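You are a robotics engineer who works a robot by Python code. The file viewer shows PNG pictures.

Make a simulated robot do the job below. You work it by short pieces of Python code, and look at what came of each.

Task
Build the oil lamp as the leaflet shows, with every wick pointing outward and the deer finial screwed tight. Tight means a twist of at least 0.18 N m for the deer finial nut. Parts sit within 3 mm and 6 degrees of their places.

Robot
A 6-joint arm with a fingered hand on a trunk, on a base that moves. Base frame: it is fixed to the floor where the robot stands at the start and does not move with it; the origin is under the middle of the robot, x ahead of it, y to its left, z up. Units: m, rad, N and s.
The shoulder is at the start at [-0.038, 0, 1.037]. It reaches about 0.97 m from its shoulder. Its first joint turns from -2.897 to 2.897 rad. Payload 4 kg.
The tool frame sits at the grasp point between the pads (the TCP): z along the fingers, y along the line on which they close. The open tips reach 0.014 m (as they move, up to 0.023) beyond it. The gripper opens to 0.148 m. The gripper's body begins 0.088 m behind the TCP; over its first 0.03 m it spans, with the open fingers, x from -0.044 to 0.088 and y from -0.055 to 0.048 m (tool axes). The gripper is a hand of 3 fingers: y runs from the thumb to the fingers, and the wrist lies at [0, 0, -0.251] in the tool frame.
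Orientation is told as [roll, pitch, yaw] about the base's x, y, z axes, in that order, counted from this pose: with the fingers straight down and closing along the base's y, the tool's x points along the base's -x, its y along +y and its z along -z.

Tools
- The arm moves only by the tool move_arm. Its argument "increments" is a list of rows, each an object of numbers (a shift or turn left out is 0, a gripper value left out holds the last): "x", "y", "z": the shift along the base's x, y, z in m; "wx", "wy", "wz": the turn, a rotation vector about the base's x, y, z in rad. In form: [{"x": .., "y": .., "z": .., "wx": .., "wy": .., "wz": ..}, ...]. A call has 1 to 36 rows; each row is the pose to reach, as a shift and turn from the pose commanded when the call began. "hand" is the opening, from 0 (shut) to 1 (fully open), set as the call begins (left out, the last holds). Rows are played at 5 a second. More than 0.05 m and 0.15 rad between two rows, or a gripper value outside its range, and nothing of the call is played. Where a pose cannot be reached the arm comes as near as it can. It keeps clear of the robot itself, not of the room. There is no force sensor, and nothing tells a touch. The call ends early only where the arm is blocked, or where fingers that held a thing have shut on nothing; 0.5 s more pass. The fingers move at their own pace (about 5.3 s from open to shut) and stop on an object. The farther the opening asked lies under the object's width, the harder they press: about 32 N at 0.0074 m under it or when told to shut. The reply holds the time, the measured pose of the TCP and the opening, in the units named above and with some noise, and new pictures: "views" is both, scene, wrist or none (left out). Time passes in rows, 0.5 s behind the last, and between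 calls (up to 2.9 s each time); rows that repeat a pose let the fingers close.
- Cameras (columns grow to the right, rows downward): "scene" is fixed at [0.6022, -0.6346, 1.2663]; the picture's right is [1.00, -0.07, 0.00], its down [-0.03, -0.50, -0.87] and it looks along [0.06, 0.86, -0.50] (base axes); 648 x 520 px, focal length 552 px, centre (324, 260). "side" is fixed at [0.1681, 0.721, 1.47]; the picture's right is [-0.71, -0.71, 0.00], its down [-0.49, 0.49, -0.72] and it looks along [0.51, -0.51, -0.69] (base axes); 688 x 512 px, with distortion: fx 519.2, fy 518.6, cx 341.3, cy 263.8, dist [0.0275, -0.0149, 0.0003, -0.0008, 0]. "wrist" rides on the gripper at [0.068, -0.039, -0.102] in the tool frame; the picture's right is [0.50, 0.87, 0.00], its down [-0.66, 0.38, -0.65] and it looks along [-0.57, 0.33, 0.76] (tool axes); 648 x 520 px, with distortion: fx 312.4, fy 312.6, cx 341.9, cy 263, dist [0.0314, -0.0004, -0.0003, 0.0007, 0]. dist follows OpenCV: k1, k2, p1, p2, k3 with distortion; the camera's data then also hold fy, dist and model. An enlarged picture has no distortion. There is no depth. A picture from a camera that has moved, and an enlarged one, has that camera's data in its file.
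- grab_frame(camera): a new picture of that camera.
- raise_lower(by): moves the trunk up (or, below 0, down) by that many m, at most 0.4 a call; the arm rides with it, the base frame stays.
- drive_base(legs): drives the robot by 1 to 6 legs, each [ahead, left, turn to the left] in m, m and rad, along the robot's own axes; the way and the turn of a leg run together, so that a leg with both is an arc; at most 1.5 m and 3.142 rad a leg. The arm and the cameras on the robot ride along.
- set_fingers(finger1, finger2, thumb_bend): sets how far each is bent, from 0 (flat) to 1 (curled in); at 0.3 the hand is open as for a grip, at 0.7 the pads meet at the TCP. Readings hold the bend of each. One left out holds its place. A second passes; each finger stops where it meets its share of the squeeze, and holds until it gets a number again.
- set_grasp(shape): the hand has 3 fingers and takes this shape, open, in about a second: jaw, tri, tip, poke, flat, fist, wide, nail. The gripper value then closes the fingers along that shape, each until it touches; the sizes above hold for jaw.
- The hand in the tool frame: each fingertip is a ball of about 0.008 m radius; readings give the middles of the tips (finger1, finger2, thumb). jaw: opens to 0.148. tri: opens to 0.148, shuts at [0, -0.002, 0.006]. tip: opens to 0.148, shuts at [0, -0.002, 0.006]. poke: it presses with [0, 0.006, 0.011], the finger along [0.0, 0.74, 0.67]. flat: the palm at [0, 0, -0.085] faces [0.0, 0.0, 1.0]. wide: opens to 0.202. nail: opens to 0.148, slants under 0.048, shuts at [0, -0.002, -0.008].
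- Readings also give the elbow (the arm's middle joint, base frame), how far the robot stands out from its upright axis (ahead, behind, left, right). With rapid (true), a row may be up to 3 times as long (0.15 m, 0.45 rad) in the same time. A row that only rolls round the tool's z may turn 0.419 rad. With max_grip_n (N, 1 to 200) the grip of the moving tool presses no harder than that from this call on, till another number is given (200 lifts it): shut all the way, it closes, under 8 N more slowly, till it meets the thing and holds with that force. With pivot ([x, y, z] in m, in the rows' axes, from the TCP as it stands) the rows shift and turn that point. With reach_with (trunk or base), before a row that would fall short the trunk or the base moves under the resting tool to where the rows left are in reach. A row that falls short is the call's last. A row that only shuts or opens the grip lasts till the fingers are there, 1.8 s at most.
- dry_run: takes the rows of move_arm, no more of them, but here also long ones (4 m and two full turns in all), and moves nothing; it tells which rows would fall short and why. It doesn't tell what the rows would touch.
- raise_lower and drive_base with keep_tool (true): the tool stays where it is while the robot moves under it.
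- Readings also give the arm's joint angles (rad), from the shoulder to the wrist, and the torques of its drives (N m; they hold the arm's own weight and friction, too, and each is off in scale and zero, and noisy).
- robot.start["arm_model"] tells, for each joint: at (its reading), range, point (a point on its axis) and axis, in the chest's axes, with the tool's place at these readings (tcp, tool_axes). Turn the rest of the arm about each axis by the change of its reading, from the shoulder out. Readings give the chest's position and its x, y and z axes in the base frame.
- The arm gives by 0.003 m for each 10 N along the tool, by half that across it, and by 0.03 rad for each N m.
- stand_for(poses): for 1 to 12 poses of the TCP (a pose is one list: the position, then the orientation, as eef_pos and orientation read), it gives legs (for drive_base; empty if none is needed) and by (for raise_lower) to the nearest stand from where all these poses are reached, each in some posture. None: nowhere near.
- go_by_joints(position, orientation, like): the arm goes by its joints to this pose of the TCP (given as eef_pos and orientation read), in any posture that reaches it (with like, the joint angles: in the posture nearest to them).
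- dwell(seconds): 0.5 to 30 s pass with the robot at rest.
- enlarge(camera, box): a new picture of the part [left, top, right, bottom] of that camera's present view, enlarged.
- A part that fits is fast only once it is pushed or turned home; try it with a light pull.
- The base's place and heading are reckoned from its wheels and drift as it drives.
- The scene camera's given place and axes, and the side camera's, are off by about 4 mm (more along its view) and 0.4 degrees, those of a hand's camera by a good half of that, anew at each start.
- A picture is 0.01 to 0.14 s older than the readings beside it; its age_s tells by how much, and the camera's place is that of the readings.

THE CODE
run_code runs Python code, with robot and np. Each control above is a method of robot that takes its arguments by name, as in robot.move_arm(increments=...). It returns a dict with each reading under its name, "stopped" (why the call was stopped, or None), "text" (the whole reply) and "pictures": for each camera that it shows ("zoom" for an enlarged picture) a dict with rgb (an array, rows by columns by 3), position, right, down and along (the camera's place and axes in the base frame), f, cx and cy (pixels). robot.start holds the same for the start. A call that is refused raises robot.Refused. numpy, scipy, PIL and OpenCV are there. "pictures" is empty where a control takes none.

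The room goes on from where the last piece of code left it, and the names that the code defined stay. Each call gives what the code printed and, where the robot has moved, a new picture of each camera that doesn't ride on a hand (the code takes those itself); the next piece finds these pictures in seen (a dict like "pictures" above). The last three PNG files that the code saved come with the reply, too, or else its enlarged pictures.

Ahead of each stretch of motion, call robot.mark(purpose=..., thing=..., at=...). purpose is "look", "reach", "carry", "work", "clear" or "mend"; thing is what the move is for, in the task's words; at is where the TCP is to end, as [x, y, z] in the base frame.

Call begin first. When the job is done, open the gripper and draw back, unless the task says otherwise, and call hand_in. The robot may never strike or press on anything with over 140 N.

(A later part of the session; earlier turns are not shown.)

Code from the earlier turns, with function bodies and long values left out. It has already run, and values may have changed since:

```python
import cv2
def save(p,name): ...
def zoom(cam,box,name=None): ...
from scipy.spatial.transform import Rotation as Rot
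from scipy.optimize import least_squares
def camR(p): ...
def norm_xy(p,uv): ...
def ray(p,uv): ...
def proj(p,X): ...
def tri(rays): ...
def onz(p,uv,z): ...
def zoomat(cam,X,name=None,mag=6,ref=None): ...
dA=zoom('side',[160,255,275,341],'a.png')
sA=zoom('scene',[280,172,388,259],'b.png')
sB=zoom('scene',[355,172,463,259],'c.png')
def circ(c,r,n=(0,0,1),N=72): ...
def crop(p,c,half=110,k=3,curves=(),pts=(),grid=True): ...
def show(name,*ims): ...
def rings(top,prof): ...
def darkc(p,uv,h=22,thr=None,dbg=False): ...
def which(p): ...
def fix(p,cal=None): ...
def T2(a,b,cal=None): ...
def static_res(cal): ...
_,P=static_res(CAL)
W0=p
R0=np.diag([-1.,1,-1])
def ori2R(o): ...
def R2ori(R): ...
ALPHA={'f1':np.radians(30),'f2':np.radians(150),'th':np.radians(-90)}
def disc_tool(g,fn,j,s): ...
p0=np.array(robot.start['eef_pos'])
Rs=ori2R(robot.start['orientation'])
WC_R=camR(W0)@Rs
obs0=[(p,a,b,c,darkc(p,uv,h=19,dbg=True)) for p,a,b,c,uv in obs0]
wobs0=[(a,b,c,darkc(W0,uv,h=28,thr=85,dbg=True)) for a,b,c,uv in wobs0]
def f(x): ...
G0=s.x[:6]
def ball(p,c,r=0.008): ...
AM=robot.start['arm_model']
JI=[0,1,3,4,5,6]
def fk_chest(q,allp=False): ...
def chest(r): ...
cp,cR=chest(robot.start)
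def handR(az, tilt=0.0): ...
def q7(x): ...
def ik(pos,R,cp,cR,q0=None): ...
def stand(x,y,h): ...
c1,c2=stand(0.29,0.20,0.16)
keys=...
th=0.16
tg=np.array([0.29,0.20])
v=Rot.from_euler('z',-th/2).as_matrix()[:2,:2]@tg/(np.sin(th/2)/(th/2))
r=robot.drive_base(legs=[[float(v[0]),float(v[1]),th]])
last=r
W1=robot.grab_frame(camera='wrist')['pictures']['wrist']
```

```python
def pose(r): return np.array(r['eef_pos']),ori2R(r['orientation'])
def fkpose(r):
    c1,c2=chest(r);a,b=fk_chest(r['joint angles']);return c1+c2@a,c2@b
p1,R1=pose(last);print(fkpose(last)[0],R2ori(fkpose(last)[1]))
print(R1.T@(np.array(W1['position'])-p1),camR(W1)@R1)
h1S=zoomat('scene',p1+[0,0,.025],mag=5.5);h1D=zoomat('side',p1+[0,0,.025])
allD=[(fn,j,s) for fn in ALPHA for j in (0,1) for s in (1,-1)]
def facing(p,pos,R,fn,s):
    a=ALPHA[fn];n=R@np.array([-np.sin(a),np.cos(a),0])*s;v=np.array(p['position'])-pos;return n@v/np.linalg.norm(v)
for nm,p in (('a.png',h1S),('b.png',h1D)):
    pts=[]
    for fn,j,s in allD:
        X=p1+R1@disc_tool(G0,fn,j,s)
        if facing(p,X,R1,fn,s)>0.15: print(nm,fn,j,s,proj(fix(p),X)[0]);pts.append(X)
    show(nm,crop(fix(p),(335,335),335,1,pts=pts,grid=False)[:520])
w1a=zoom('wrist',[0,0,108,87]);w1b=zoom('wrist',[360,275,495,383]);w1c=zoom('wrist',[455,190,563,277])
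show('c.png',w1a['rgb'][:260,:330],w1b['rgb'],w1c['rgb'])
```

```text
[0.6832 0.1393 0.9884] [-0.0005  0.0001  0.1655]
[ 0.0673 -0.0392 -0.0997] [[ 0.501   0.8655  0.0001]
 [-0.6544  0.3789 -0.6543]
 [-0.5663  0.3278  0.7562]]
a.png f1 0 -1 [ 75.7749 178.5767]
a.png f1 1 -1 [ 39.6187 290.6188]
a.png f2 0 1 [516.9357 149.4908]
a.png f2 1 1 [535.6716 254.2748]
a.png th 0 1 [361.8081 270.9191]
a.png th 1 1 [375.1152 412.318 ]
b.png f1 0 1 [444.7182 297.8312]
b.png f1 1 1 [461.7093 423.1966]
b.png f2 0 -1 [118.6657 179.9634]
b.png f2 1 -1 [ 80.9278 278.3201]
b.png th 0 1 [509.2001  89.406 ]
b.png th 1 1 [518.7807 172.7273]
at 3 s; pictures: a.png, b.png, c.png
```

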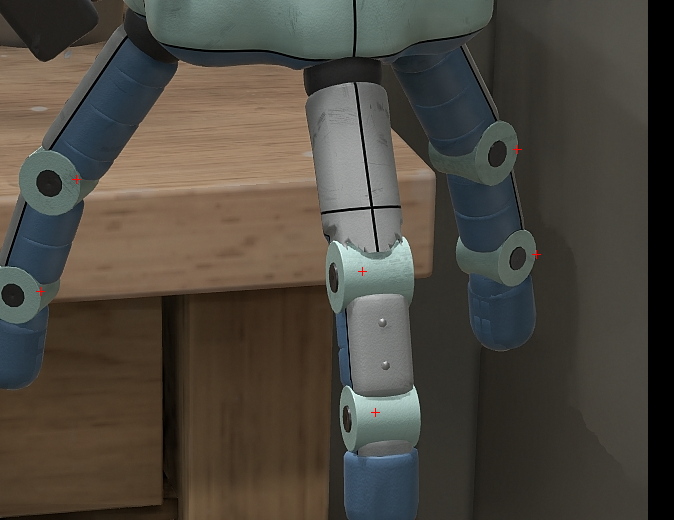

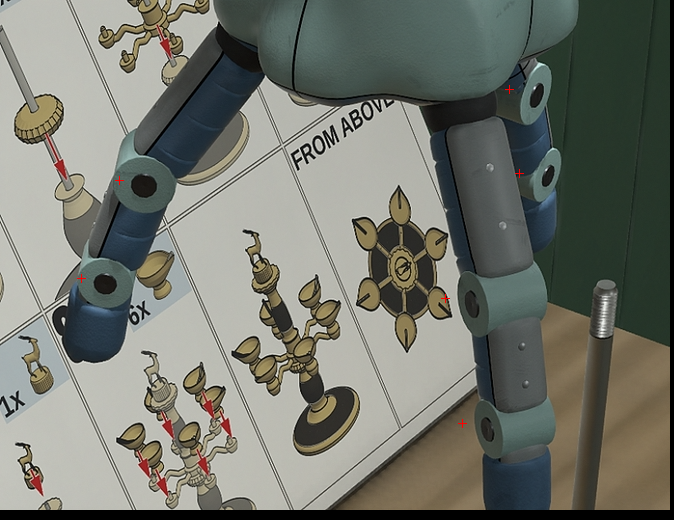

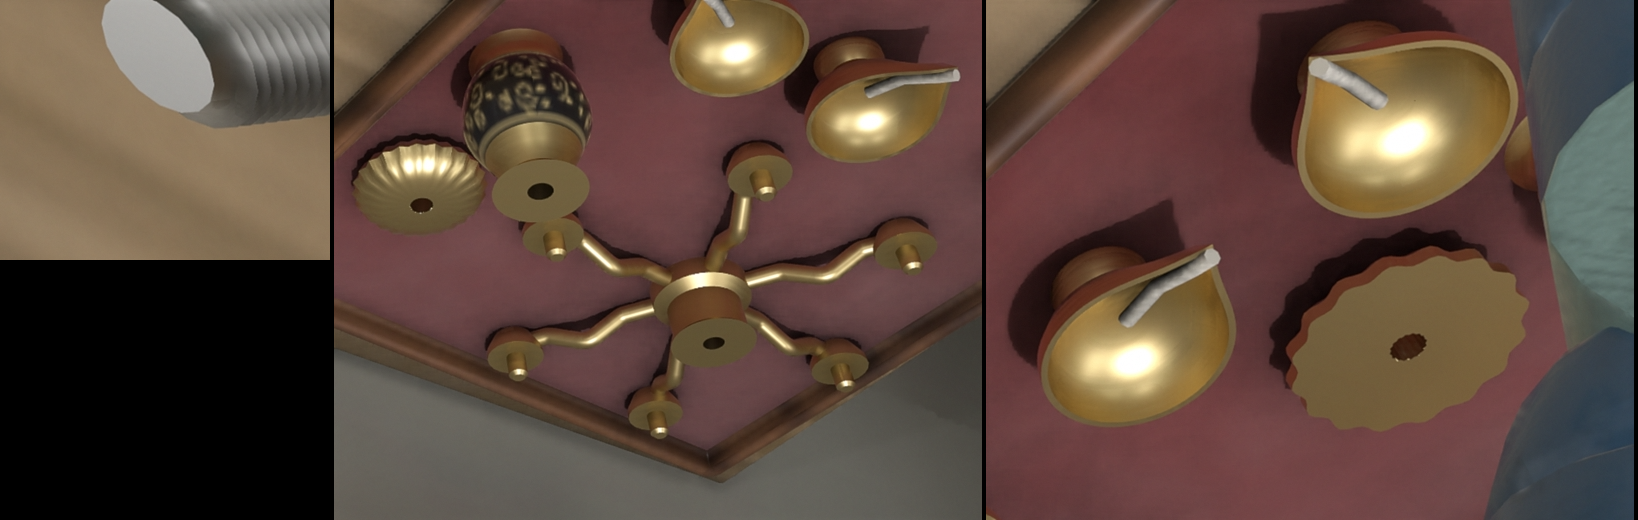

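```python
obs1=[(h1S,'f1',0,-1,(48,183)),(h1S,'f2',0,1,(498,153)),(h1S,'f2',1,1,(518,258)),(h1S,'th',0,1,(334,277)),(h1S,'th',1,1,(348,419)),
(h1D,'f1',0,1,(471,305)),(h1D,'f1',1,1,(487,429)),(h1D,'f2',0,-1,(143,187)),(h1D,'f2',1,-1,(105,284)),(h1D,'th',0,1,(537,95)),(h1D,'th',1,1,(548,177))]
obs1=[(p,a,b,c,darkc(p,uv,h=17,thr=(75 if p is h1S else 52),dbg=True)) for p,a,b,c,uv in obs1]
def fithand(obs,pg,Rg,g,free_rot=True):
    def f(x):
        R=Rot.from_rotvec(x[3:]).as_matrix()@Rg;res=[]
        for p,fn,j,s,uv in obs: res+=list(proj(fix(p),pg+x[:3]+R@disc_tool(g,fn,j,s))[0]-uv)
        return np.r_[res,x[3:]/(0.03 if free_rot else 1e-5)]
    s=least_squares(f,np.zeros(6),loss='soft_l1');return s.x,s.fun
x,e=fithand(obs1,p1,R1,G0);print(x,e)
x0_,e=fithand(obs0,p0,Rs,G0);print(x0_,e)
wo1=[(w1b,'vase',darkc(w1b,(206,191))),(w1b,'collar',darkc(w1b,(87,205),h=16)),(w1b,'hub',darkc(w1b,(380,343),h=18)),(w1c,'cap',darkc(w1c,(422,347),h=28)),(w1a,'rodtop',(158,48))]
def wfix(p,pos,Rc):
    q=dict(p);q['position']=pos;q['right'],q['down'],q['along']=Rc;return q
def pnp(wo):
    pp=np.array(wo[0][0]['position']);Rc=camR(wo[0][0])
    def f(x):
        R=Rc@Rot.from_rotvec(x[3:]).as_matrix().T
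        return np.concatenate([proj(wfix(p,pp+x[:3],R),P[k])[0]-uv for p,k,uv in wo])
    s=least_squares(f,np.zeros(6));return s.x,s.fun
print(pnp(wo1))
```

```text
dark (48, 183) [ 48.7149 182.9478] [25.0353 28.1256]
  dark (498, 153) [496.907  153.6013] [18.6081 28.5831]
  dark (518, 258) [517.1967 258.0724] [16.3305 24.5844]
  dark (334, 277) [333.0565 278.5938] [ 8.3884 29.7651]
  dark (348, 419) [346.5129 419.7022] [ 7.8984 26.571 ]
  dark (471, 305) [471.4417 303.9739] [13.2018 29.09  ]
  dark (487, 429) [486.983 429.165] [11.8944 26.1999]
  dark (143, 187) [143.4588 185.6149] [22.4923 25.9553]
  dark (105, 284) [104.6651 283.9362] [19.2278 22.8974]
  dark (537, 95) [536.4681  95.8112] [10.1449 24.7299]
  dark (548, 177) [547.7158 176.377 ] [ 8.8026 21.6738]
[-0.0068 -0.0032 -0.0003  0.0025 -0.0007 -0.0077] [ 2.0375  0.1963 -1.7351  0.6842 -2.3092  1.1919  0.095  -1.0102 -0.028  -0.1644 -0.6111 -0.0968 -0.1402  0.4092  1.0383 -1.7657  1.1424 -1.8443 -0.3874
 -0.3609 -2.8634  2.5803  0.082  -0.0242 -0.2562]
[-0.002   0.0026 -0.      0.0048 -0.0012 -0.0007] [ 0.1813  0.2591  0.0407 -0.0123 -0.4469  0.1448  0.3303 -0.3063  0.0733 -0.1659 -0.3169 -0.0121 -0.0061 -0.1772  0.3056  0.3459  0.1591 -0.0401 -0.0234]
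(array([-0.0054, -0.0023,  0.0021,  0.0024,  0.0036, -0.0056]), array([-0.0561, -0.0805, -0.1283,  0.1304, -0.0544,  0.0368,  0.1275, -0.0845,  0.0084,  0.0094]))
at 3 s; pictures: none, as the robot has not moved
```

```python
def f(x):
    g=x[:6];res=[]
    for obs,pg,Rg,y in ((obs0,p0,Rs,x[6:12]),(obs1,p1,R1,x[12:18])):
        R=Rot.from_rotvec(y[3:]).as_matrix()@Rg
        for p,fn,j,s,uv in obs: res+=list(proj(fix(p),pg+y[:3]+R@disc_tool(g,fn,j,s))[0]-uv)
    res.append((g[4]+0.0145)*1e5)
    return res
s=least_squares(f,np.r_[G0,np.zeros(12)],x_scale=0.001);print(s.x[:6],s.x[6:12],s.x[12:],np.abs(s.fun).max());G0=s.x[:6];H1=s.x[12:]
hp=p1+H1[:3];hR=Rot.from_rotvec(H1[3:]).as_matrix()@R1
xw,_=pnp(wo1);cpos=np.array(W1['position'])+xw[:3];cRw=camR(W1)@Rot.from_rotvec(xw[3:]).as_matrix().T
print('wrist cam in tool',hR.T@(cpos-hp),cRw@hR)
for fn,j,sd,uv in wobs0: print(proj(wfix(W0,hR.T@(cpos-hp),cRw@hR),disc_tool(G0,fn,j,sd)),uv)
tips=[hp+hR@np.array([0.082*np.cos(a),0.082*np.sin(a),0.006]) for a in ALPHA.values()]
show('a.png',crop(fix(h1S),tips[1],70,4,curves=[ball(h1S,t) for t in tips]),crop(fix(h1D),tips[1],70,4,curves=[ball(h1D,t) for t in tips]))
```

```text
[ 0.0662 -0.0463  0.009   0.0778 -0.0145  0.0082] [-0.0025  0.0027  0.0005  0.0075  0.001  -0.004 ] [-0.0068 -0.0033  0.0001  0.0035  0.0008  0.0005] 1.139434686149798
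wrist cam in tool [ 0.0658 -0.038  -0.1019] [[ 0.4957  0.8685 -0.0009]
 [-0.6587  0.3753 -0.6522]
 [-0.5661  0.3238  0.7581]]
[[ 84.8103 217.1191]] [ 84.5953 219.8985]
[[107.8089 136.9104]] [103.419  137.5672]
[[602.3914 214.5343]] [600.9088 216.3388]
[[578.3716 134.0603]] [575.8089 135.0661]
at 3 s; pictures: a.png
```

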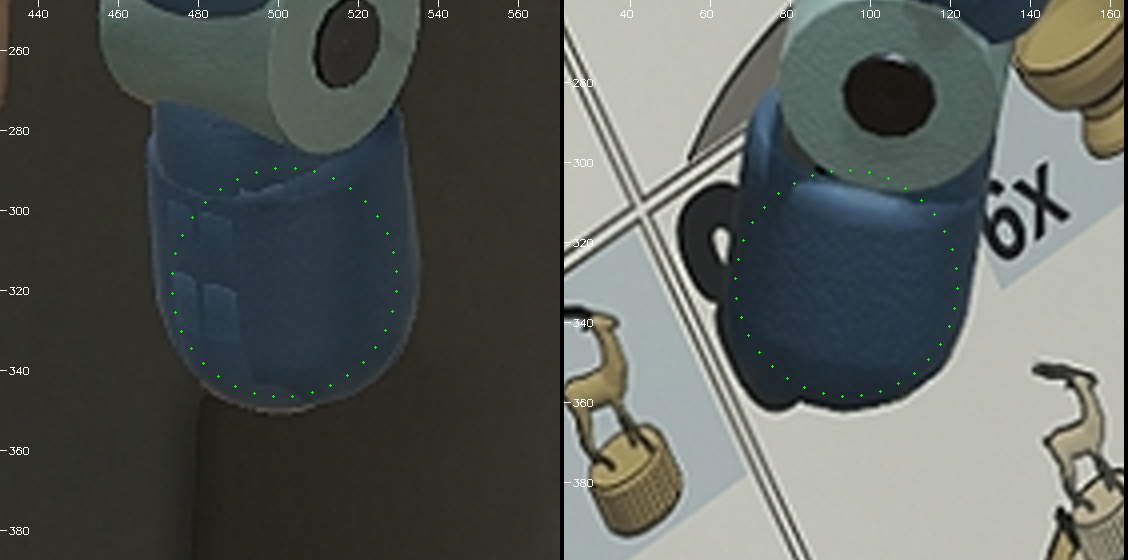

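```python
WCn_p=np.array([0.068,-0.039,-0.102]);WCn_R=WC_R.copy()
def f(x):
    wp=WCn_p+x[:3];wR=WCn_R@Rot.from_rotvec(x[3:6]).as_matrix().T;g=G0+x[12:18]
    hp_=p1+x[6:9];hR_=Rot.from_rotvec(x[9:12]).as_matrix()@R1;res=[]
    for p,fn,j,s,uv in obs1: res+=list((proj(fix(p),hp_+hR_@disc_tool(g,fn,j,s))[0]-uv)/0.6)
    for fn,j,sd,uv in wobs0: res+=list((proj(wfix(W0,wp,wR),disc_tool(g,fn,j,sd))[0]-uv)/1.0)
    for p,k,uv in wo1: res+=list((proj(wfix(p,hp_+hR_@wp,wR@hR_.T),P[k])[0]-uv)/(3 if k=='rodtop' else 0.7))
    return np.r_[res,x[:3]/0.002,x[3:6]/0.003,x[12:18]/[2e-4,2e-4,2e-4,2e-4,1e-6,2e-4]]
s=least_squares(f,np.r_[np.zeros(6),H1,np.zeros(6)],x_scale=0.001);print(s.x,s.cost,np.abs(s.fun).max())
WC_p=WCn_p+s.x[:3];WC_R=WCn_R@Rot.from_rotvec(s.x[3:6]).as_matrix().T;H1=s.x[6:12]
# tray rim: triangulate its line from two views
def line3(pa,a1,a2,pb,b1,b2):
    oa,d1=ray(fix(pa),a1);_,d2=ray(fix(pa),a2);ob,e1=ray(fix(pb),b1);_,e2=ray(fix(pb),b2)
    n=np.cross(e1,e2);return [oa+d*((ob-oa)@n)/(d@n) for d in (d1,d2)]
print(line3(sB,(130,458),(640,418),dA,(355,152),(680,398)))
print(T2((sA,(47,497)),(zoom('side',[265,310,380,396],'c.png'),(330,240))))
pv=[(0,0.016),(-0.008,0.012),(-0.017,0.0175),(-0.025,0.021),(-0.032,0.022),(-0.04,0.021),(-0.05,0.016),(-0.060,0.017)]
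show('a.png',crop(fix(sB),P['vase']-[0,0,.035],130,3,curves=rings(P['vase'],pv)),crop(fix(dA),P['vase']-[0,0,.03],130,3,curves=rings(P['vase'],pv)))
```

```text
[-0.0017  0.0011  0.0003 -0.0018  0.0016  0.0038 -0.0068 -0.0033  0.0001  0.0026  0.0009 -0.0002 -0.      0.     -0.0001  0.0001 -0.     -0.    ] 18.61430156611149 2.6750971654823843
[array([0.7792, 0.3721, 0.7148]), array([0.9637, 0.3837, 0.7184])]
(array([0.5934, 0.3533, 0.7163]), [0.0001049798678260097, 0.00010497986782597146])
at 3 s; pictures: c.png, a.png
```

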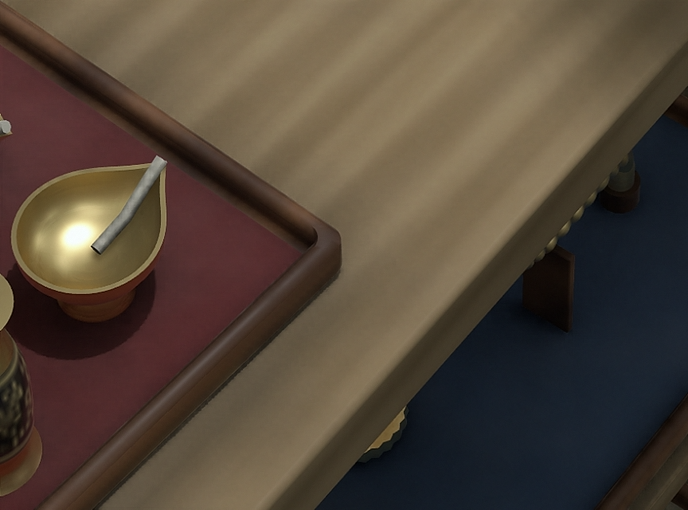

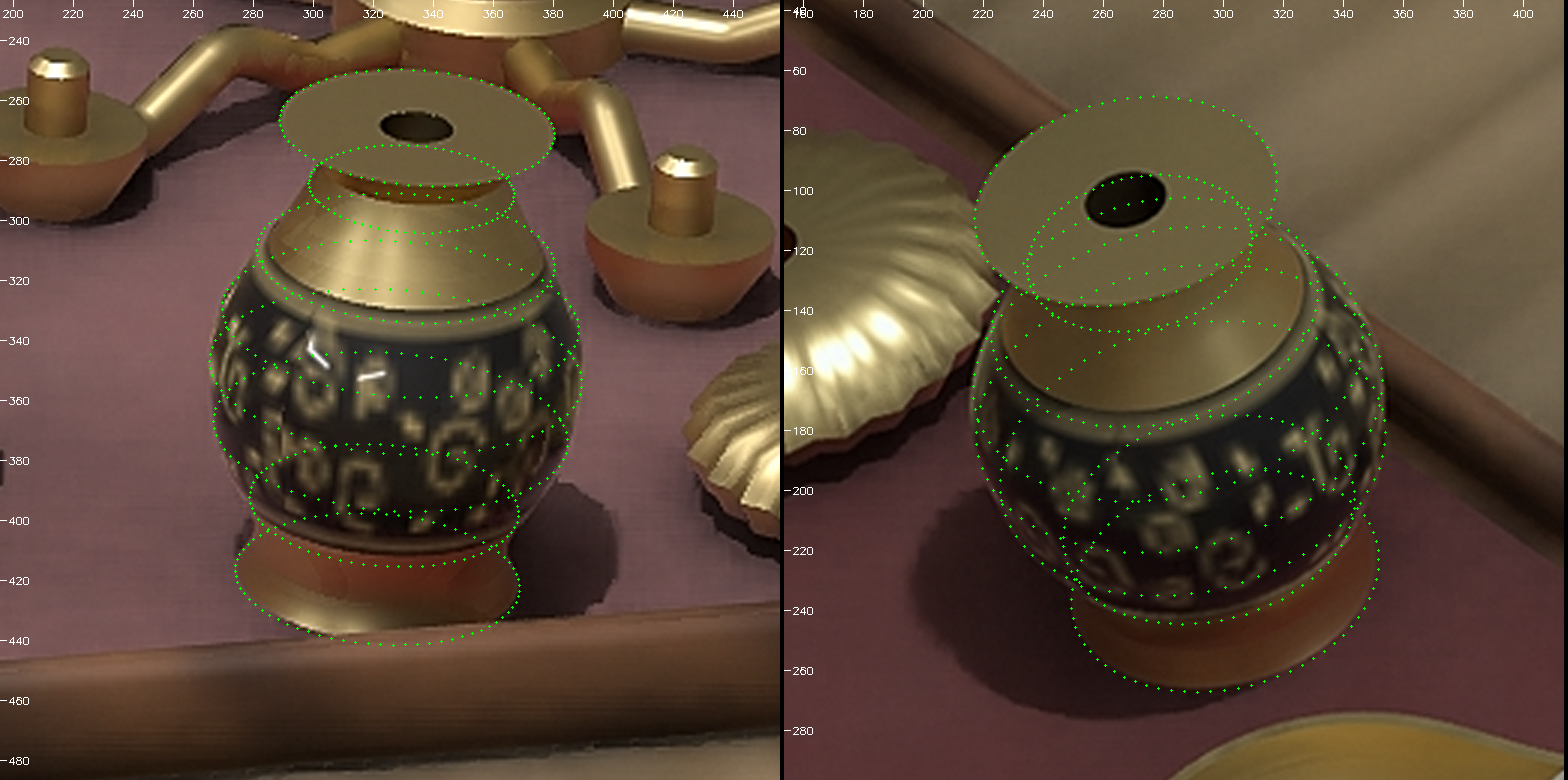

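```python
from scipy.spatial.transform import Slerp
HP=p1+H1[:3];HR=Rot.from_rotvec(H1[3:]).as_matrix()@R1
LOG=[]
def mkrows(wps,v=0.2,w=0.65,acc=0.35,blend=0.03,vend=None,piv=None):
    # wps: (pos,R) of the tool point piv (tool frame); returns rows for the TCP
    piv=np.zeros(3) if piv is None else np.array(piv,float)
    ps=[HP+HR@piv]+[np.array(a,float) for a,b in wps];Rl=[HR]
    for a,b in wps: Rl.append(Rl[-1] if b is None else b)
    rv=[Rot.from_matrix(Rl[i+1]@Rl[i].T).as_rotvec() for i in range(len(wps))]
    L=[max(np.linalg.norm(ps[i+1]-ps[i]),np.linalg.norm(rv[i])*v/w,1e-6) for i in range(len(wps))]
    cs=np.r_[0,np.cumsum(L)];S=cs[-1]
    bl=[0]+[min(blend,L[i]*0.5,L[i+1]*0.5) for i in range(len(L)-1)]+[0]
    def ramp(x,b): return max(x,0) if (b==0 or abs(x)>=b) else (x+b)**2/(4*b)
    def at(s):
        p=ps[0].copy();R=Rl[0]
        for i in range(len(L)):
            u=(ramp(s-cs[i],bl[i])-ramp(s-cs[i+1],bl[i+1]))/L[i];p+=u*(ps[i+1]-ps[i]);R=Rot.from_rotvec(rv[i]*u).as_matrix()@R
        return p-R@piv,R
    dec=vend or acc
    ss=np.linspace(0,S,801);sm=0.5*(ss[1:]+ss[:-1]);vv=np.minimum(v,np.minimum(np.sqrt(2*acc*sm),np.sqrt(2*dec*(S-sm))))
    tt=np.r_[0,np.cumsum(np.diff(ss)/vv)];n=max(1,int(np.ceil(tt[-1]/0.2)))
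    return [at(np.interp(tt[-1]*(i+1)/n,tt,ss)) for i in range(n)]
def torows(poses):
    out=[]
    for p,R in poses:
        d=p-HP;w_=Rot.from_matrix(R@HR.T).as_rotvec()
        out.append({k:float(round(x,6)) for k,x in zip(('x','y','z','wx','wy','wz'),np.r_[d,w_])})
    return out
OFF=np.array([-0.0068,-0.0033,0.0]) # camera frame minus reading
def brief(r):
    print('t',r['time_s'],'stop',r['stopped'],'| read+OFF-HP mm',np.round((np.array(r['eef_pos'])+OFF-HP)*1000,1),'rot',np.round(Rot.from_matrix(ori2R(r['orientation'])@HR.T).as_rotvec(),4),'w',r['gripper_width'],'bend',r['bend'])
    print('   tips',r['fingertips'],'q',r['joint angles'],'tau',r['joint torques'],'chest',r['chest position'])
def play(poses,**kw):
    global HP,HR,last
    r=robot.move_arm(increments=torows(poses),**kw);last=r
    HP,HR=poses[-1][0].copy(),poses[-1][1].copy();LOG.append((HP.copy(),HR.copy(),r));brief(r)
    if r['stopped']: print(r['text']);raise RuntimeError('stopped')
    return r
def go(wps,hand=None,grip=None,**kw):
    k={}
    if hand is not None:k['hand']=float(hand)
    if grip is not None:k['max_grip_n']=grip
    return play(mkrows(wps,**kw),**k)
def check(poses):
    c1,c2=chest(last);q=np.delete(last['joint angles'],2);Q=[]
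    for p,R in poses:
        q,e=ik(p-OFF,R,c1,c2,q);Q.append(np.r_[q,e])
    Q=np.array(Q);print(len(poses),'rows; qmin',Q.min(0),'qmax',Q.max(0));return Q
def mark(purpose,thing,at): robot.mark(purpose=purpose,thing=thing,at=[float(round(x,4)) for x in np.array(at)-OFF])
Z=np.array([0,0,1.])
Rv=handR(70,25);Cv=P['vase']-0.032*Z;Ct=np.array([0,0.008,0.016])
pg=Cv-Rv@Ct
ps=mkrows([(pg+0.12*Z+[-0.015,-0.025,0],Rv),(pg+0.055*Z,Rv)],blend=0.05);check(ps);print(robot.dry_run(increments=torows(ps))['text'])
mark('reach','lower vase of the oil lamp',pg)
r=play(ps,hand=0.43,max_grip_n=20)
def wrist():
    p=robot.grab_frame(camera='wrist')['pictures']['wrist'];return wcam(p)
def wcam(p,hp=None,hR=None):
    hp=HP if hp is None else hp;hR=HR if hR is None else hR
    return wfix(p,hp+hR@WC_p,WC_R@hR.T)
w=wrist();show('a.png',crop(w,(324,324),324,1.5,pts=[P[k] for k in P if k not in('rodtop','seat')],grid=False)[:780])
h2S=zoomat('scene',HP,'b.png');h2D=zoomat('side',HP+0.01*Z,'c.png',mag=5)
```

```text
13 rows; qmin [-0.0049  0.0581  1.5253  0.0869  0.6406 -1.9343  0.    ] qmax [ 0.335   0.6717  1.9119  0.6591  1.001  -1.5429  0.    ]
every row is in reach
fingertips at the last pose, as now bent (base frame): [[0.804, 0.46, 0.813], [0.938, 0.412, 0.813], [0.833, 0.331, 0.762]]
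t 5.5 stop None | read+OFF-HP mm [ 2.4 -0.1 -2.8] rot [-0.005   0.0018 -0.0009] w 0.065 bend [0.53, 0.53, 0.52]
   tips [[0.0339, 0.0206, 0.0056], [-0.0341, 0.0201, 0.0067], [-0.0001, -0.0397, 0.0056]] q [-0.003, 0.679, 0.0, 1.517, 0.653, 0.641, -1.557] tau [-1.11, -19.25, 0.67, -5.66, 0.35, -0.09, -0.02] chest [0.2266, 0.1965, 1.043]
at 5 s; pictures: scene, side, a.png, b.png, c.png
```

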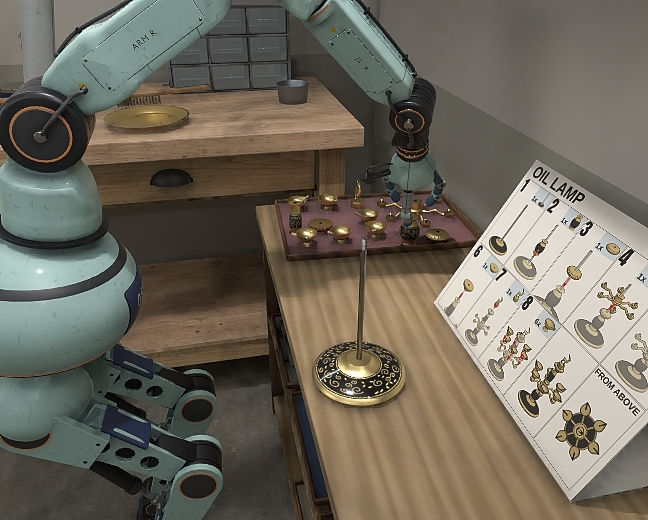

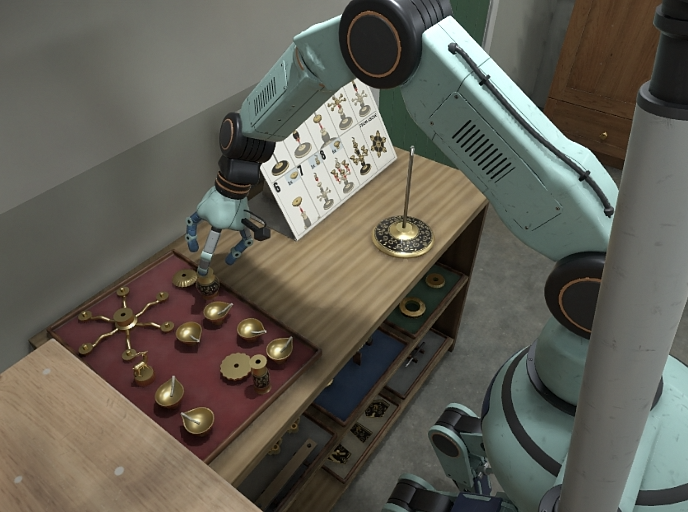

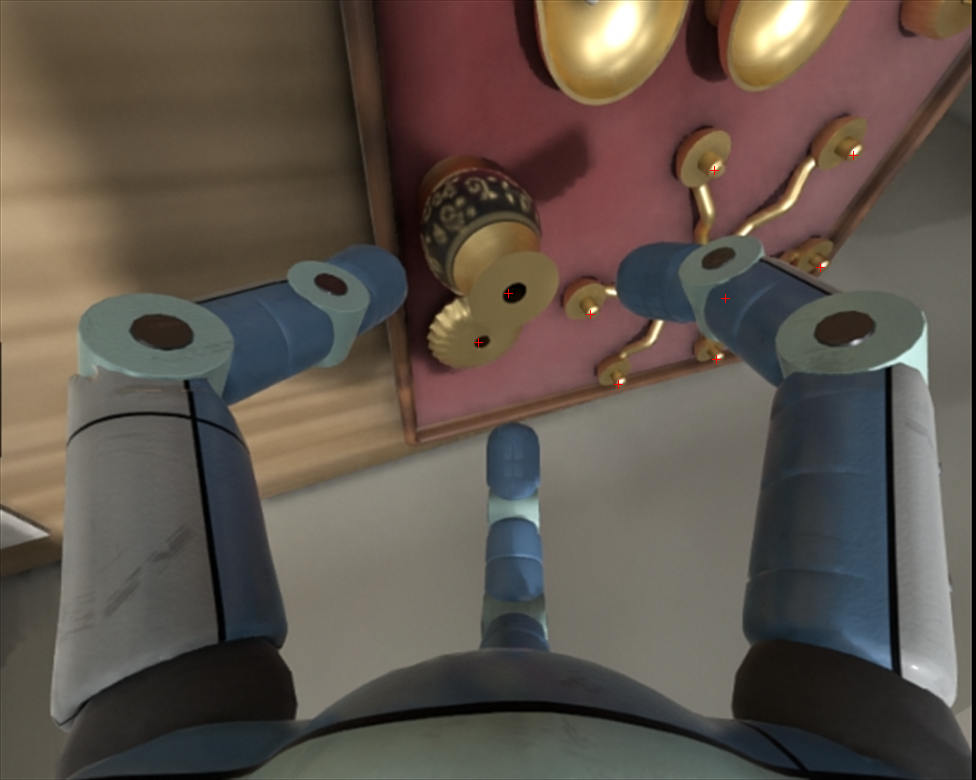

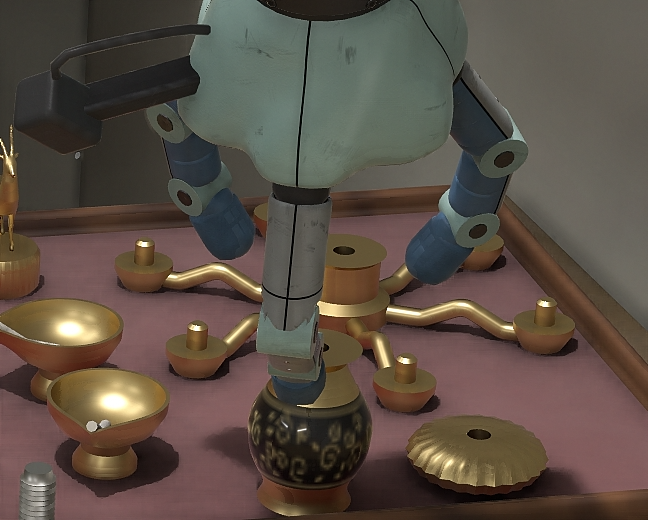

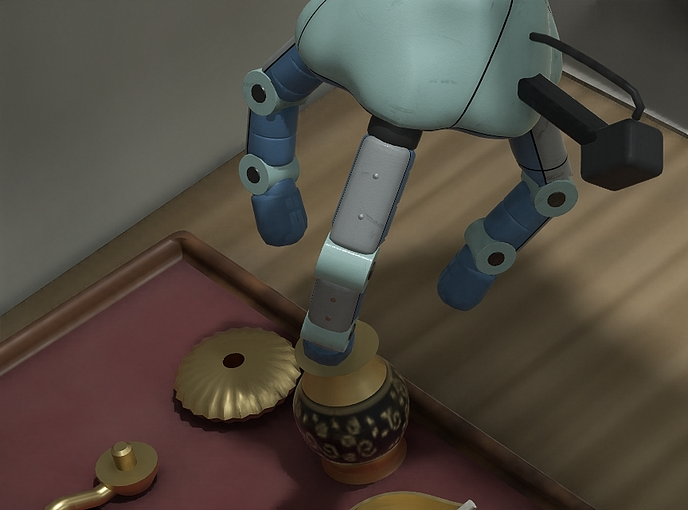

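```python
def wzoom(X,mag=5,name=None):
    p=zoomat('wrist',X,name,mag,ref=wcam(W0));return wcam(p)
def wdark(X,rad=0.0043,dbg=False):
    ww=wcam(W0);dist=np.linalg.norm(X-ww['position']);mag=float(np.clip(22/(312*rad/dist),1.5,6))
    p=wzoom(X,mag);uv=proj(p,X)[0];rp=p['f']*rad/((X-ww['position'])@ww['along'])
    g=cv2.GaussianBlur(p['rgb'].astype(np.float32).mean(2),(0,0),rp*0.35);u,v=int(uv[0]),int(uv[1]);h=int(rp*1.2)
    sub=g[v-h:v+h+1,u-h:u+h+1];j,i=np.unravel_index(sub.argmin(),sub.shape)
    return p,darkc(p,(u-h+i,v-h+j),h=int(rp*2.0),dbg=dbg)
def locate(wo,apply=True,sr=0.0015,sp=0.004,dR=np.array([0.0026,0.0009,0.0])):
    Rr=Rot.from_rotvec(dR).as_matrix()@ori2R(last['orientation'])
    global HP,HR
    def f(x):
        R=Rot.from_rotvec(x[3:]).as_matrix()@Rr;res=[]
        for p,X,uv,sig in wo:
            q=wcam(p,HP+x[:3],R);res+=list((proj(q,X)[0]-uv)/q['f']*((X-q['position'])@q['along'])/sig)
        return np.r_[res,x[3:]/sr,x[:3]/sp]
    s=least_squares(f,np.zeros(6),x_scale=0.001);cov=np.linalg.inv(s.jac.T@s.jac)
    Rn=Rot.from_rotvec(s.x[3:]).as_matrix()@Rr
    print('locate: dp mm',s.x[:3]*1000,'+-',np.sqrt(np.diag(cov))[:3]*1000,'drot',Rot.from_matrix(Rn@HR.T).as_rotvec(),'res',np.round(s.fun[:-6],1),'| true-read mm',(HP+s.x[:3]-last['eef_pos'])*1000)
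    if apply: HP=HP+s.x[:3];HR=Rn
    return HP+(0 if apply else s.x[:3]),Rn
wo=[]
for k in ('vase','collar'):
    p,uv=wdark(P[k],dbg=True);wo.append((p,P[k],uv,0.0002))
pz={k:wzoom(P[k],5) for k in ('peg1','peg5','peg6','peg2')}
show('a.png',*[crop(pz[k],P[k],45,4,curves=[circ(P[k],0.0028,N=24)]) for k in pz])
hp2,hR2=locate(wo,apply=False)
obs2=[(h2S,'f2',0,1,(504,160)),(h2S,'f2',1,1,(478,231)),(h2S,'f1',0,-1,(165,122)),(h2S,'f1',1,-1,(184,198)),(h2D,'f2',0,-1,(259,93)),(h2D,'f2',1,-1,(253,175)),(h2D,'th',0,1,(556,200)),(h2D,'th',1,1,(495,259))]
obs2=[(p,a,b,c,darkc(p,uv,h=14,thr=(75 if p is h2S else 52),dbg=True)) for p,a,b,c,uv in obs2]
wobs2=[(a,b,c,darkc(w,np.array(uv)/1.5,h=26,thr=80,dbg=True)) for a,b,c,uv in [('th',0,1,(161,331)),('th',1,1,(331,285)),('f1',0,-1,(846,328)),('f1',1,-1,(718,258))]]
def f(x):
    g=np.array([x[3],x[4],G0[2],x[5],x[6],G0[5]]);res=[]
    for p,fn,j,s,uv in obs2: res+=list((proj(fix(p),HP+x[:3]+hR2@disc_tool(g,fn,j,s))[0]-uv)/0.6)
    for fn,j,sd,uv in wobs2: res+=list((proj(wfix(W0,WC_p,WC_R),disc_tool(g,fn,j,sd))[0]-uv)/1.0)
    return res
s=least_squares(f,[0,0,0,.06,-.04,.05,-.012],x_scale=.001);print(s.x,np.round(s.fun,1))
print('wrist reading', np.array(robot.grab_frame(camera='wrist')['pictures']['wrist']['position'])-hR2@WCn_p+OFF-HP, fkpose(last)[0]+OFF-HP)
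```

```text
dark (np.int64(336), np.int64(257)) [336.7486 257.4433] [31.1651 44.8856]
  dark (np.int64(335), np.int64(261)) [336.3423 260.3893] [28.4784 43.8658]
locate: dp mm [-0.0353 -2.1847  0.0144] +- [1.3185 0.8259 1.4474] drot [-0.0024  0.0026 -0.0009] res [-0.1 -0.1  0.   0.1] | true-read mm [-9.249  -5.3918  2.84  ]
  dark (504, 160) [503.2631 159.2668] [31.3898 34.5709]
  dark (478, 231) [477.6065 230.8282] [14.3814 21.4488]
  dark (165, 122) [167.5505 119.813 ] [20.2016 25.3961]
  dark (184, 198) [183.999  197.7804] [11.6791 19.8643]
  dark (259, 93) [257.9809  93.4322] [12.4997 19.0316]
  dark (253, 175) [252.5624 174.8541] [11.0448 17.0791]
  dark (556, 200) [556.0214 199.1586] [14.4049 18.8432]
  dark (495, 259) [495.6973 258.5275] [13.3173 17.4377]
  dark [107.3333 220.6667] [107.7004 220.9556] [24.0884 43.5824]
  dark [220.6667 190.    ] [220.34  189.134] [12.8749 24.7412]
  dark [564.     218.6667] [562.0338 218.6261] [23.362  43.6855]
  dark [478.6667 172.    ] [478.2113 171.7347] [12.9105 25.0843]
[ 0.0005 -0.0017 -0.0004  0.0613 -0.044   0.0516 -0.0118] [  5.3  -2.7  -7.1  -2.2  -4.2   1.8  10.   -0.5  -3.8  -3.7   4.9  -0.8  -8.8   0.5  11.7   8.8   8.6   1.2 -11.3  -9.9   4.9   1.7  -4.2   6.2]
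wrist reading [ 0.0011  0.     -0.0029] [ 0.0022 -0.0013 -0.0022]
at 5 s; pictures: a.png
```

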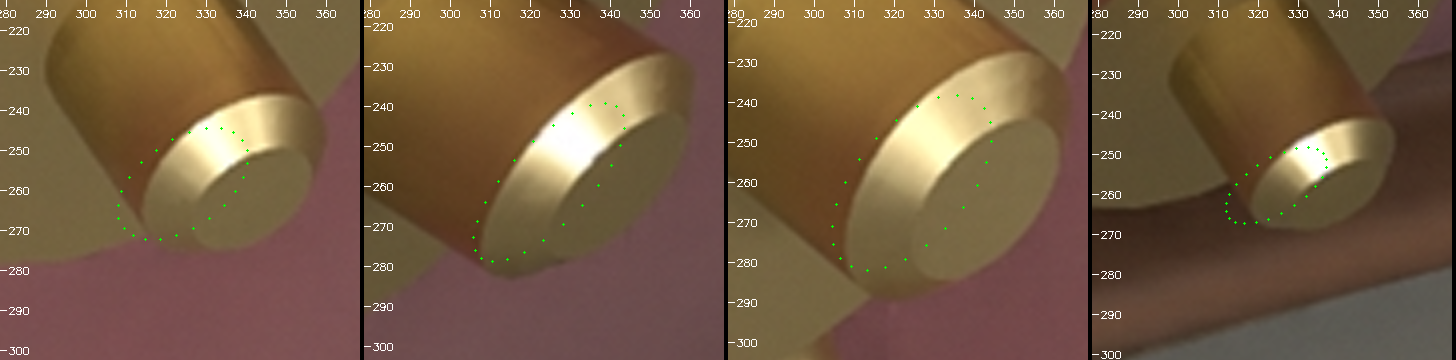

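```python
for k,uv in {'peg1':(341.5,261.5),'peg5':(343.5,258.5),'peg6':(345,265),'peg2':(339,260)}.items(): wo.append((pz[k],P[k],np.array(uv),0.0005))
hp2,hR2=locate(wo,apply=False)
def disc(p,uv,h=16):
    # dark disc within the teal joint face
    im=cv2.GaussianBlur(p['rgb'].astype(np.float32),(0,0),0.6);g=im[...,1]*2-im[...,0]
    u,v=int(round(uv[0])),int(round(uv[1]));k=4
    s=cv2.resize(g[v-h:v+h+1,u-h:u+h+1],None,fx=k,fy=k,interpolation=cv2.INTER_LINEAR)
    c0=g[v-1:v+2,u-1:u+2].mean();thr=0.5*(c0+np.percentile(s,70))
    n,lab=cv2.connectedComponents((s<thr).astype(np.uint8));m=(lab==lab[h*k+k//2,h*k+k//2]).astype(np.uint8)
    cs,_=cv2.findContours(m,cv2.RETR_EXTERNAL,cv2.CHAIN_APPROX_NONE);e=cv2.fitEllipse(max(cs,key=len))
    c=(np.array(e[0])+0.5)/k-0.5+[u-h,v-h];print('  disc',np.array(uv),c,np.array(e[1])/k);return c
w=wrist();h2S=zoomat('scene',HP);h2D=zoomat('side',HP+0.01*Z,mag=5)
show('a.png',w['rgb'],h2S['rgb'],h2D['rgb'])
```

```text
locate: dp mm [ 0.6122 -1.7814 -0.7659] +- [0.3663 0.2661 0.3979] drot [-0.003   0.0025 -0.001 ] res [ 0.3 -0.1  0.1  0.7 -0.5 -0.6  0.   0.3 -0.4 -1.1 -0.4 -0. ] | true-read mm [-8.6014 -4.9885  2.0597]
at 5 s; pictures: a.png
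```

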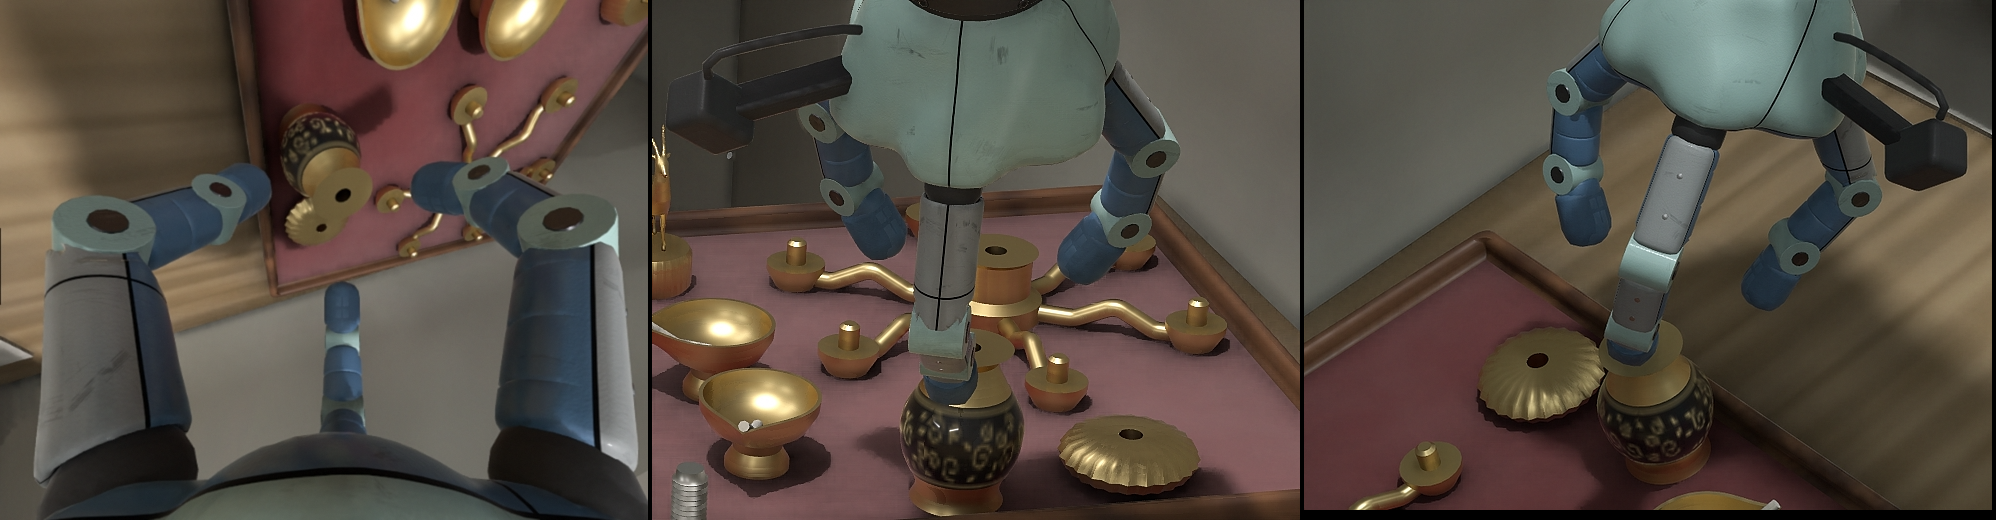

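```python
obs2=[(h2S,'f2',0,1,(504,160)),(h2S,'f2',1,1,(478,231)),(h2S,'f1',0,-1,(165,122)),(h2S,'f1',1,-1,(184,198)),(h2D,'f2',0,-1,(259,93)),(h2D,'f2',1,-1,(253,175)),(h2D,'th',0,1,(556,200)),(h2D,'th',1,1,(495,259))]
obs2=[(p,a,b,c,disc(p,uv,h=13)) for p,a,b,c,uv in obs2]
wobs2=[(a,b,c,darkc(w,uv,h=26,thr=80)) for a,b,c,uv in wobs2]
p2,R2=pose(last)
def gg(x,ws,fn): 
    a=x[4:8] if fn=='th' else x[:4];w_=ws[2:] if fn=='th' else ws[:2]
    return np.array([a[0],a[1],w_[0],a[2],a[3],w_[1]])
def f(x,ret=False):
    wp=WCn_p+x[:3];wR=WCn_R@Rot.from_rotvec(x[3:6]).as_matrix().T;ws=x[6:10];gA=x[10:18];gB=x[18:26];res=[];out=[]
    for obs,pg_,Rg,y,g,wl in ((obs0,p0,Rs,x[26:32],gA,[]),(obs1,p1,R1,x[32:38],gA,[(p,P[k],uv,0.0002) for p,k,uv in wo1]),(obs2,p2,R2,x[38:44],gB,wo)):
        hp_=pg_+y[:3];hR_=Rot.from_rotvec(y[3:]).as_matrix()@Rg;out.append((hp_,hR_))
        for p,fn,j,s,uv in obs: res+=list((proj(fix(p),hp_+hR_@disc_tool(gg(g,ws,fn),fn,j,s))[0]-uv)/0.6)
        for p,X,uv,sig in wl:
            q=wfix(p,hp_+hR_@wp,wR@hR_.T);res+=list((proj(q,X)[0]-uv)/q['f']*((X-q['position'])@q['along'])/sig)
        res+=list(y[3:]/[0.002,0.002,0.005])
    for wob,g in ((wobs0,gA),(wobs2,gB)):
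        for fn,j,sd,uv in wob: res+=list((proj(wfix(W0,wp,wR),disc_tool(gg(g,ws,fn),fn,j,sd))[0]-uv)/1.0)
    for o in (0,4): res.append((np.linalg.norm(gA[o:o+2]-gA[o+2:o+4])-np.linalg.norm(gB[o:o+2]-gB[o+2:o+4]))/2e-4)
    res.append((gA[3]+0.0145)/1e-5);res.append((x[37]-x[43])/0.002)
    if ret: return wp,wR,out
    return np.r_[res,x[:3]/0.002,x[3:6]/0.003]
x0=np.r_[np.zeros(6),.009,.0082,.009,.0082,[.066,-.046,.078,-.0145]*2,[.061,-.044,.051,-.012]*2,np.zeros(18)]
s=least_squares(f,x0,x_scale=.001);x=s.x;print(s.cost,len(s.fun),np.abs(s.fun).max());print(x[:6],x[6:10],x[10:18],x[18:26],x[26:32],x[32:38],x[38:44],sep='\n')
WC_p,WC_R,out=f(x,True);print('dp',(out[2][0]-HP)*1000,Rot.from_matrix(out[2][1]@HR.T).as_rotvec())
HP,HR=out[2];WS=x[6:10];GB=x[18:26]
tips=[HP+HR@np.array([0.0398*np.cos(a),0.0398*np.sin(a),0.006]) for a in ALPHA.values()]
w=wcam(w)
show('a.png',crop(w,(342,230),130,2.5,curves=[ball(w,t) for t in tips]),crop(fix(h2D),HP,130,2.5,curves=[ball(h2D,t) for t in tips]),crop(fix(h2S),HP,150,2,curves=[ball(h2S,t) for t in tips]))
```

```text
disc [504 160] [503.7648 159.0168] [14.1179 21.906 ]
  disc [478 231] [477.6148 230.8459] [12.3367 19.5047]
  disc [165 122] [164.5569 122.7751] [11.3462 20.1771]
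  disc [184 198] [184.0055 197.9048] [10.1218 18.6315]
  disc [259  93] [258.0021  93.3813] [13.0328 19.4513]
  disc [253 175] [252.5881 174.8027] [11.6328 17.3575]
  disc [556 200] [556.0804 199.1575] [14.249  18.6206]
  disc [495 259] [495.7045 258.5764] [12.9019 16.9654]
19.617513104231865 111 2.5498108380277245
[-0.0014  0.0011  0.0005 -0.0034  0.0004  0.0039]
[0.009  0.0083 0.0089 0.0082]
[ 0.0662 -0.0464  0.0777 -0.0145  0.0659 -0.0458  0.0783 -0.0143]
[ 0.0605 -0.0436  0.0536 -0.0104  0.0628 -0.044   0.0474 -0.0138]
[-0.0023  0.0022  0.0006  0.0007 -0.0006 -0.0014]
[-0.0068 -0.0034  0.0002  0.0003  0.0008  0.0001]
[-0.0092 -0.0054  0.0026 -0.0009  0.0003 -0.0004]
dp [-0.0055 -2.1749 -0.2618] [-0.0059  0.0021 -0.0014]
at 5 s; pictures: a.png
```

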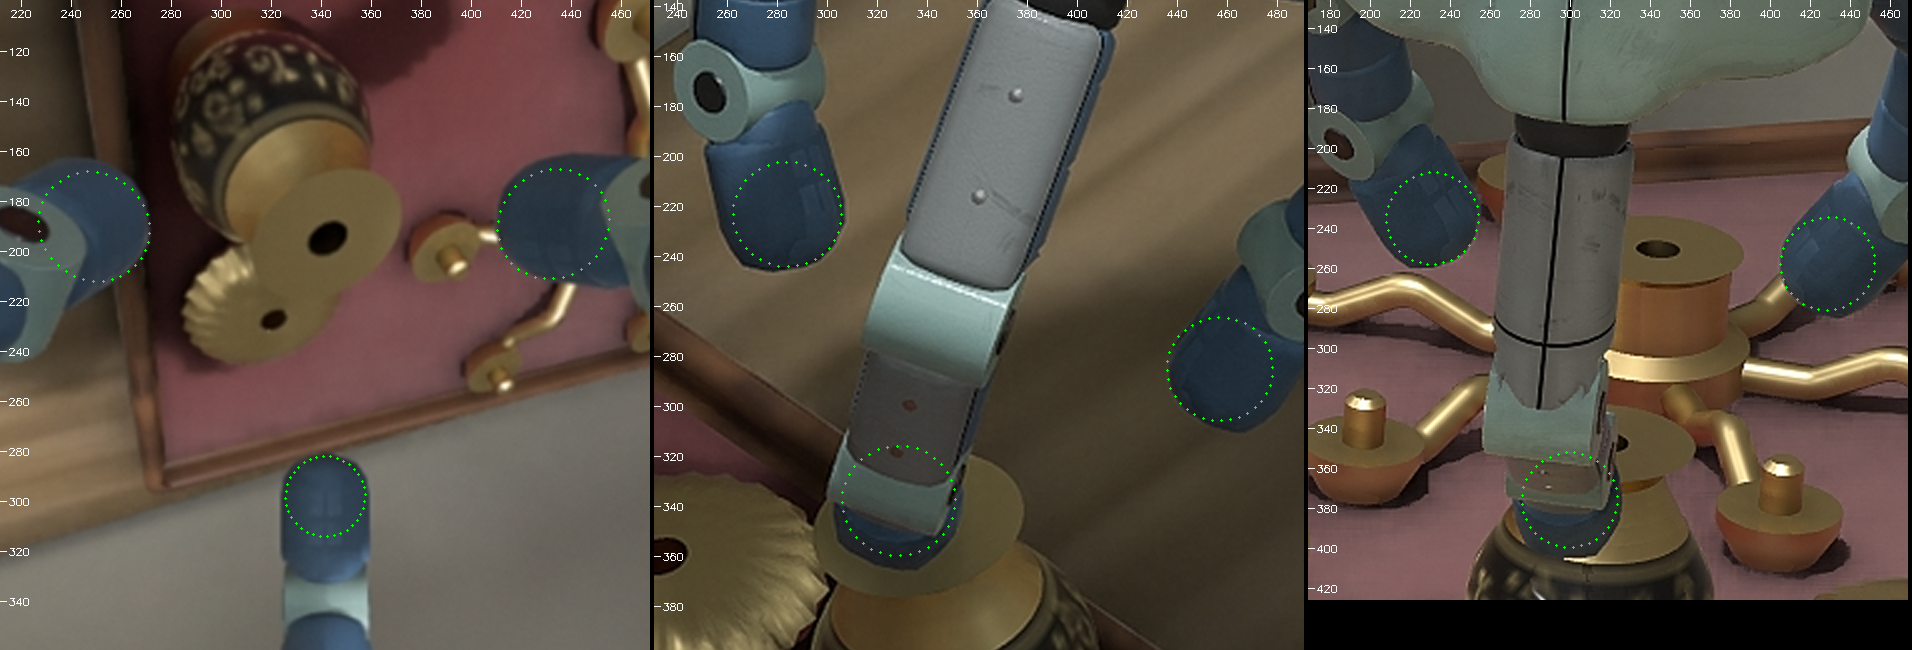

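```python
locate.__defaults__=(True,0.001,0.004,np.array([-0.0003,0.0005,-0.0002]))
from scipy.optimize import fsolve
def r2b(r): return 0.3+(0.082-r)/0.185
def tipT(fn,r): a=ALPHA[fn];return np.array([r*np.cos(a),r*np.sin(a),0.006])
def gap_vase(t,Ct):
    v=Rv@(t-Ct);return np.hypot(v[0],v[1])-(0.030-v[2]**2/0.068),v[2]
def eq(x):
    Ct=np.array([0,0.011,x[2]]);a,dz=gap_vase(tipT('th',x[0]),Ct);b,_=gap_vase(tipT('f1',x[1]),Ct);return [a,b,dz+0.0068]
rt,rf,zc=fsolve(eq,[0.02,0.034,0.006]);Ct=np.array([0,0.011,zc]);print(rt,rf,zc,gap_vase(tipT('f1',rf),Ct))
def fingers(f1=None,f2=None,th=None):
    global last
    k={n:float(r2b(v)) for n,v in (('finger1',f1),('finger2',f2),('thumb_bend',th)) if v is not None}
    last=robot.set_fingers(**k);brief(last);return last
pg=Cv-Rv@Ct
print('thumb low point',(pg+Rv@tipT('th',rt+0.0055))-0.0085*Z)
mark('reach','lower vase of the oil lamp',pg)
fingers(th=rt+0.0055)
go([(pg,Rv)],v=0.1,vend=0.15)
def tipsW(r=None): return [HP+HR@np.array(t) for t in (r or last)['fingertips']]
def look(X,curves=(),half=130,name='a.png',balls=True,k=2.3):
    global w,cS,cD
    w=wrist();cS=fix(zoomat('scene',X));cD=fix(zoomat('side',X));b=lambda p:[ball(p,t) for t in tipsW()] if balls else []
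    show(name,crop(w,(342,240),200,1.5,curves=list(curves)+b(w)),crop(cS,X,half,300/half,curves=list(curves)+b(cS)),crop(cD,X,half,300/half,curves=list(curves)+b(cD)))
look(Cv+0.01*Z,rings(P['vase'],[(0,0.0043),(0,0.016),(-0.06,0.017)]),half=160)
```

```text
0.018446748496067172 0.03341065122884293 0.012228274482535363 (np.float64(-1.090523504831964e-12), np.float64(0.008055908457154946))
thumb low point [0.8429 0.376  0.7189]
t 6.3 stop None | read+OFF-HP mm [ 2.3  1.8 -2.4] rot [ 0.0002 -0.0021  0.0004] w 0.0416 bend [0.53, 0.53, 0.61]
   tips [[0.0339, 0.0206, 0.0056], [-0.0341, 0.0201, 0.0067], [-0.0005, -0.0248, 0.0059]] q [-0.003, 0.677, 0.0, 1.52, 0.653, 0.639, -1.559] tau [-0.92, -19.28, 0.72, -5.66, 0.28, -0.01, 0.04] chest [0.2265, 0.1965, 1.043]
t 7.9 stop None | read+OFF-HP mm [ 2.8  3.5 -2.2] rot [ 0.0038 -0.0003  0.0011] w 0.0412 bend [0.53, 0.53, 0.61]
   tips [[0.0339, 0.0206, 0.0056], [-0.0341, 0.0201, 0.0067], [-0.0005, -0.0248, 0.0059]] q [-0.005, 0.792, 0.0, 1.494, 0.75, 0.574, -1.67] tau [-0.68, -19.91, 0.98, -5.35, 0.25, -0.14, 0.05] chest [0.2265, 0.1965, 1.043]
at 8 s; pictures: scene, side, a.png
```

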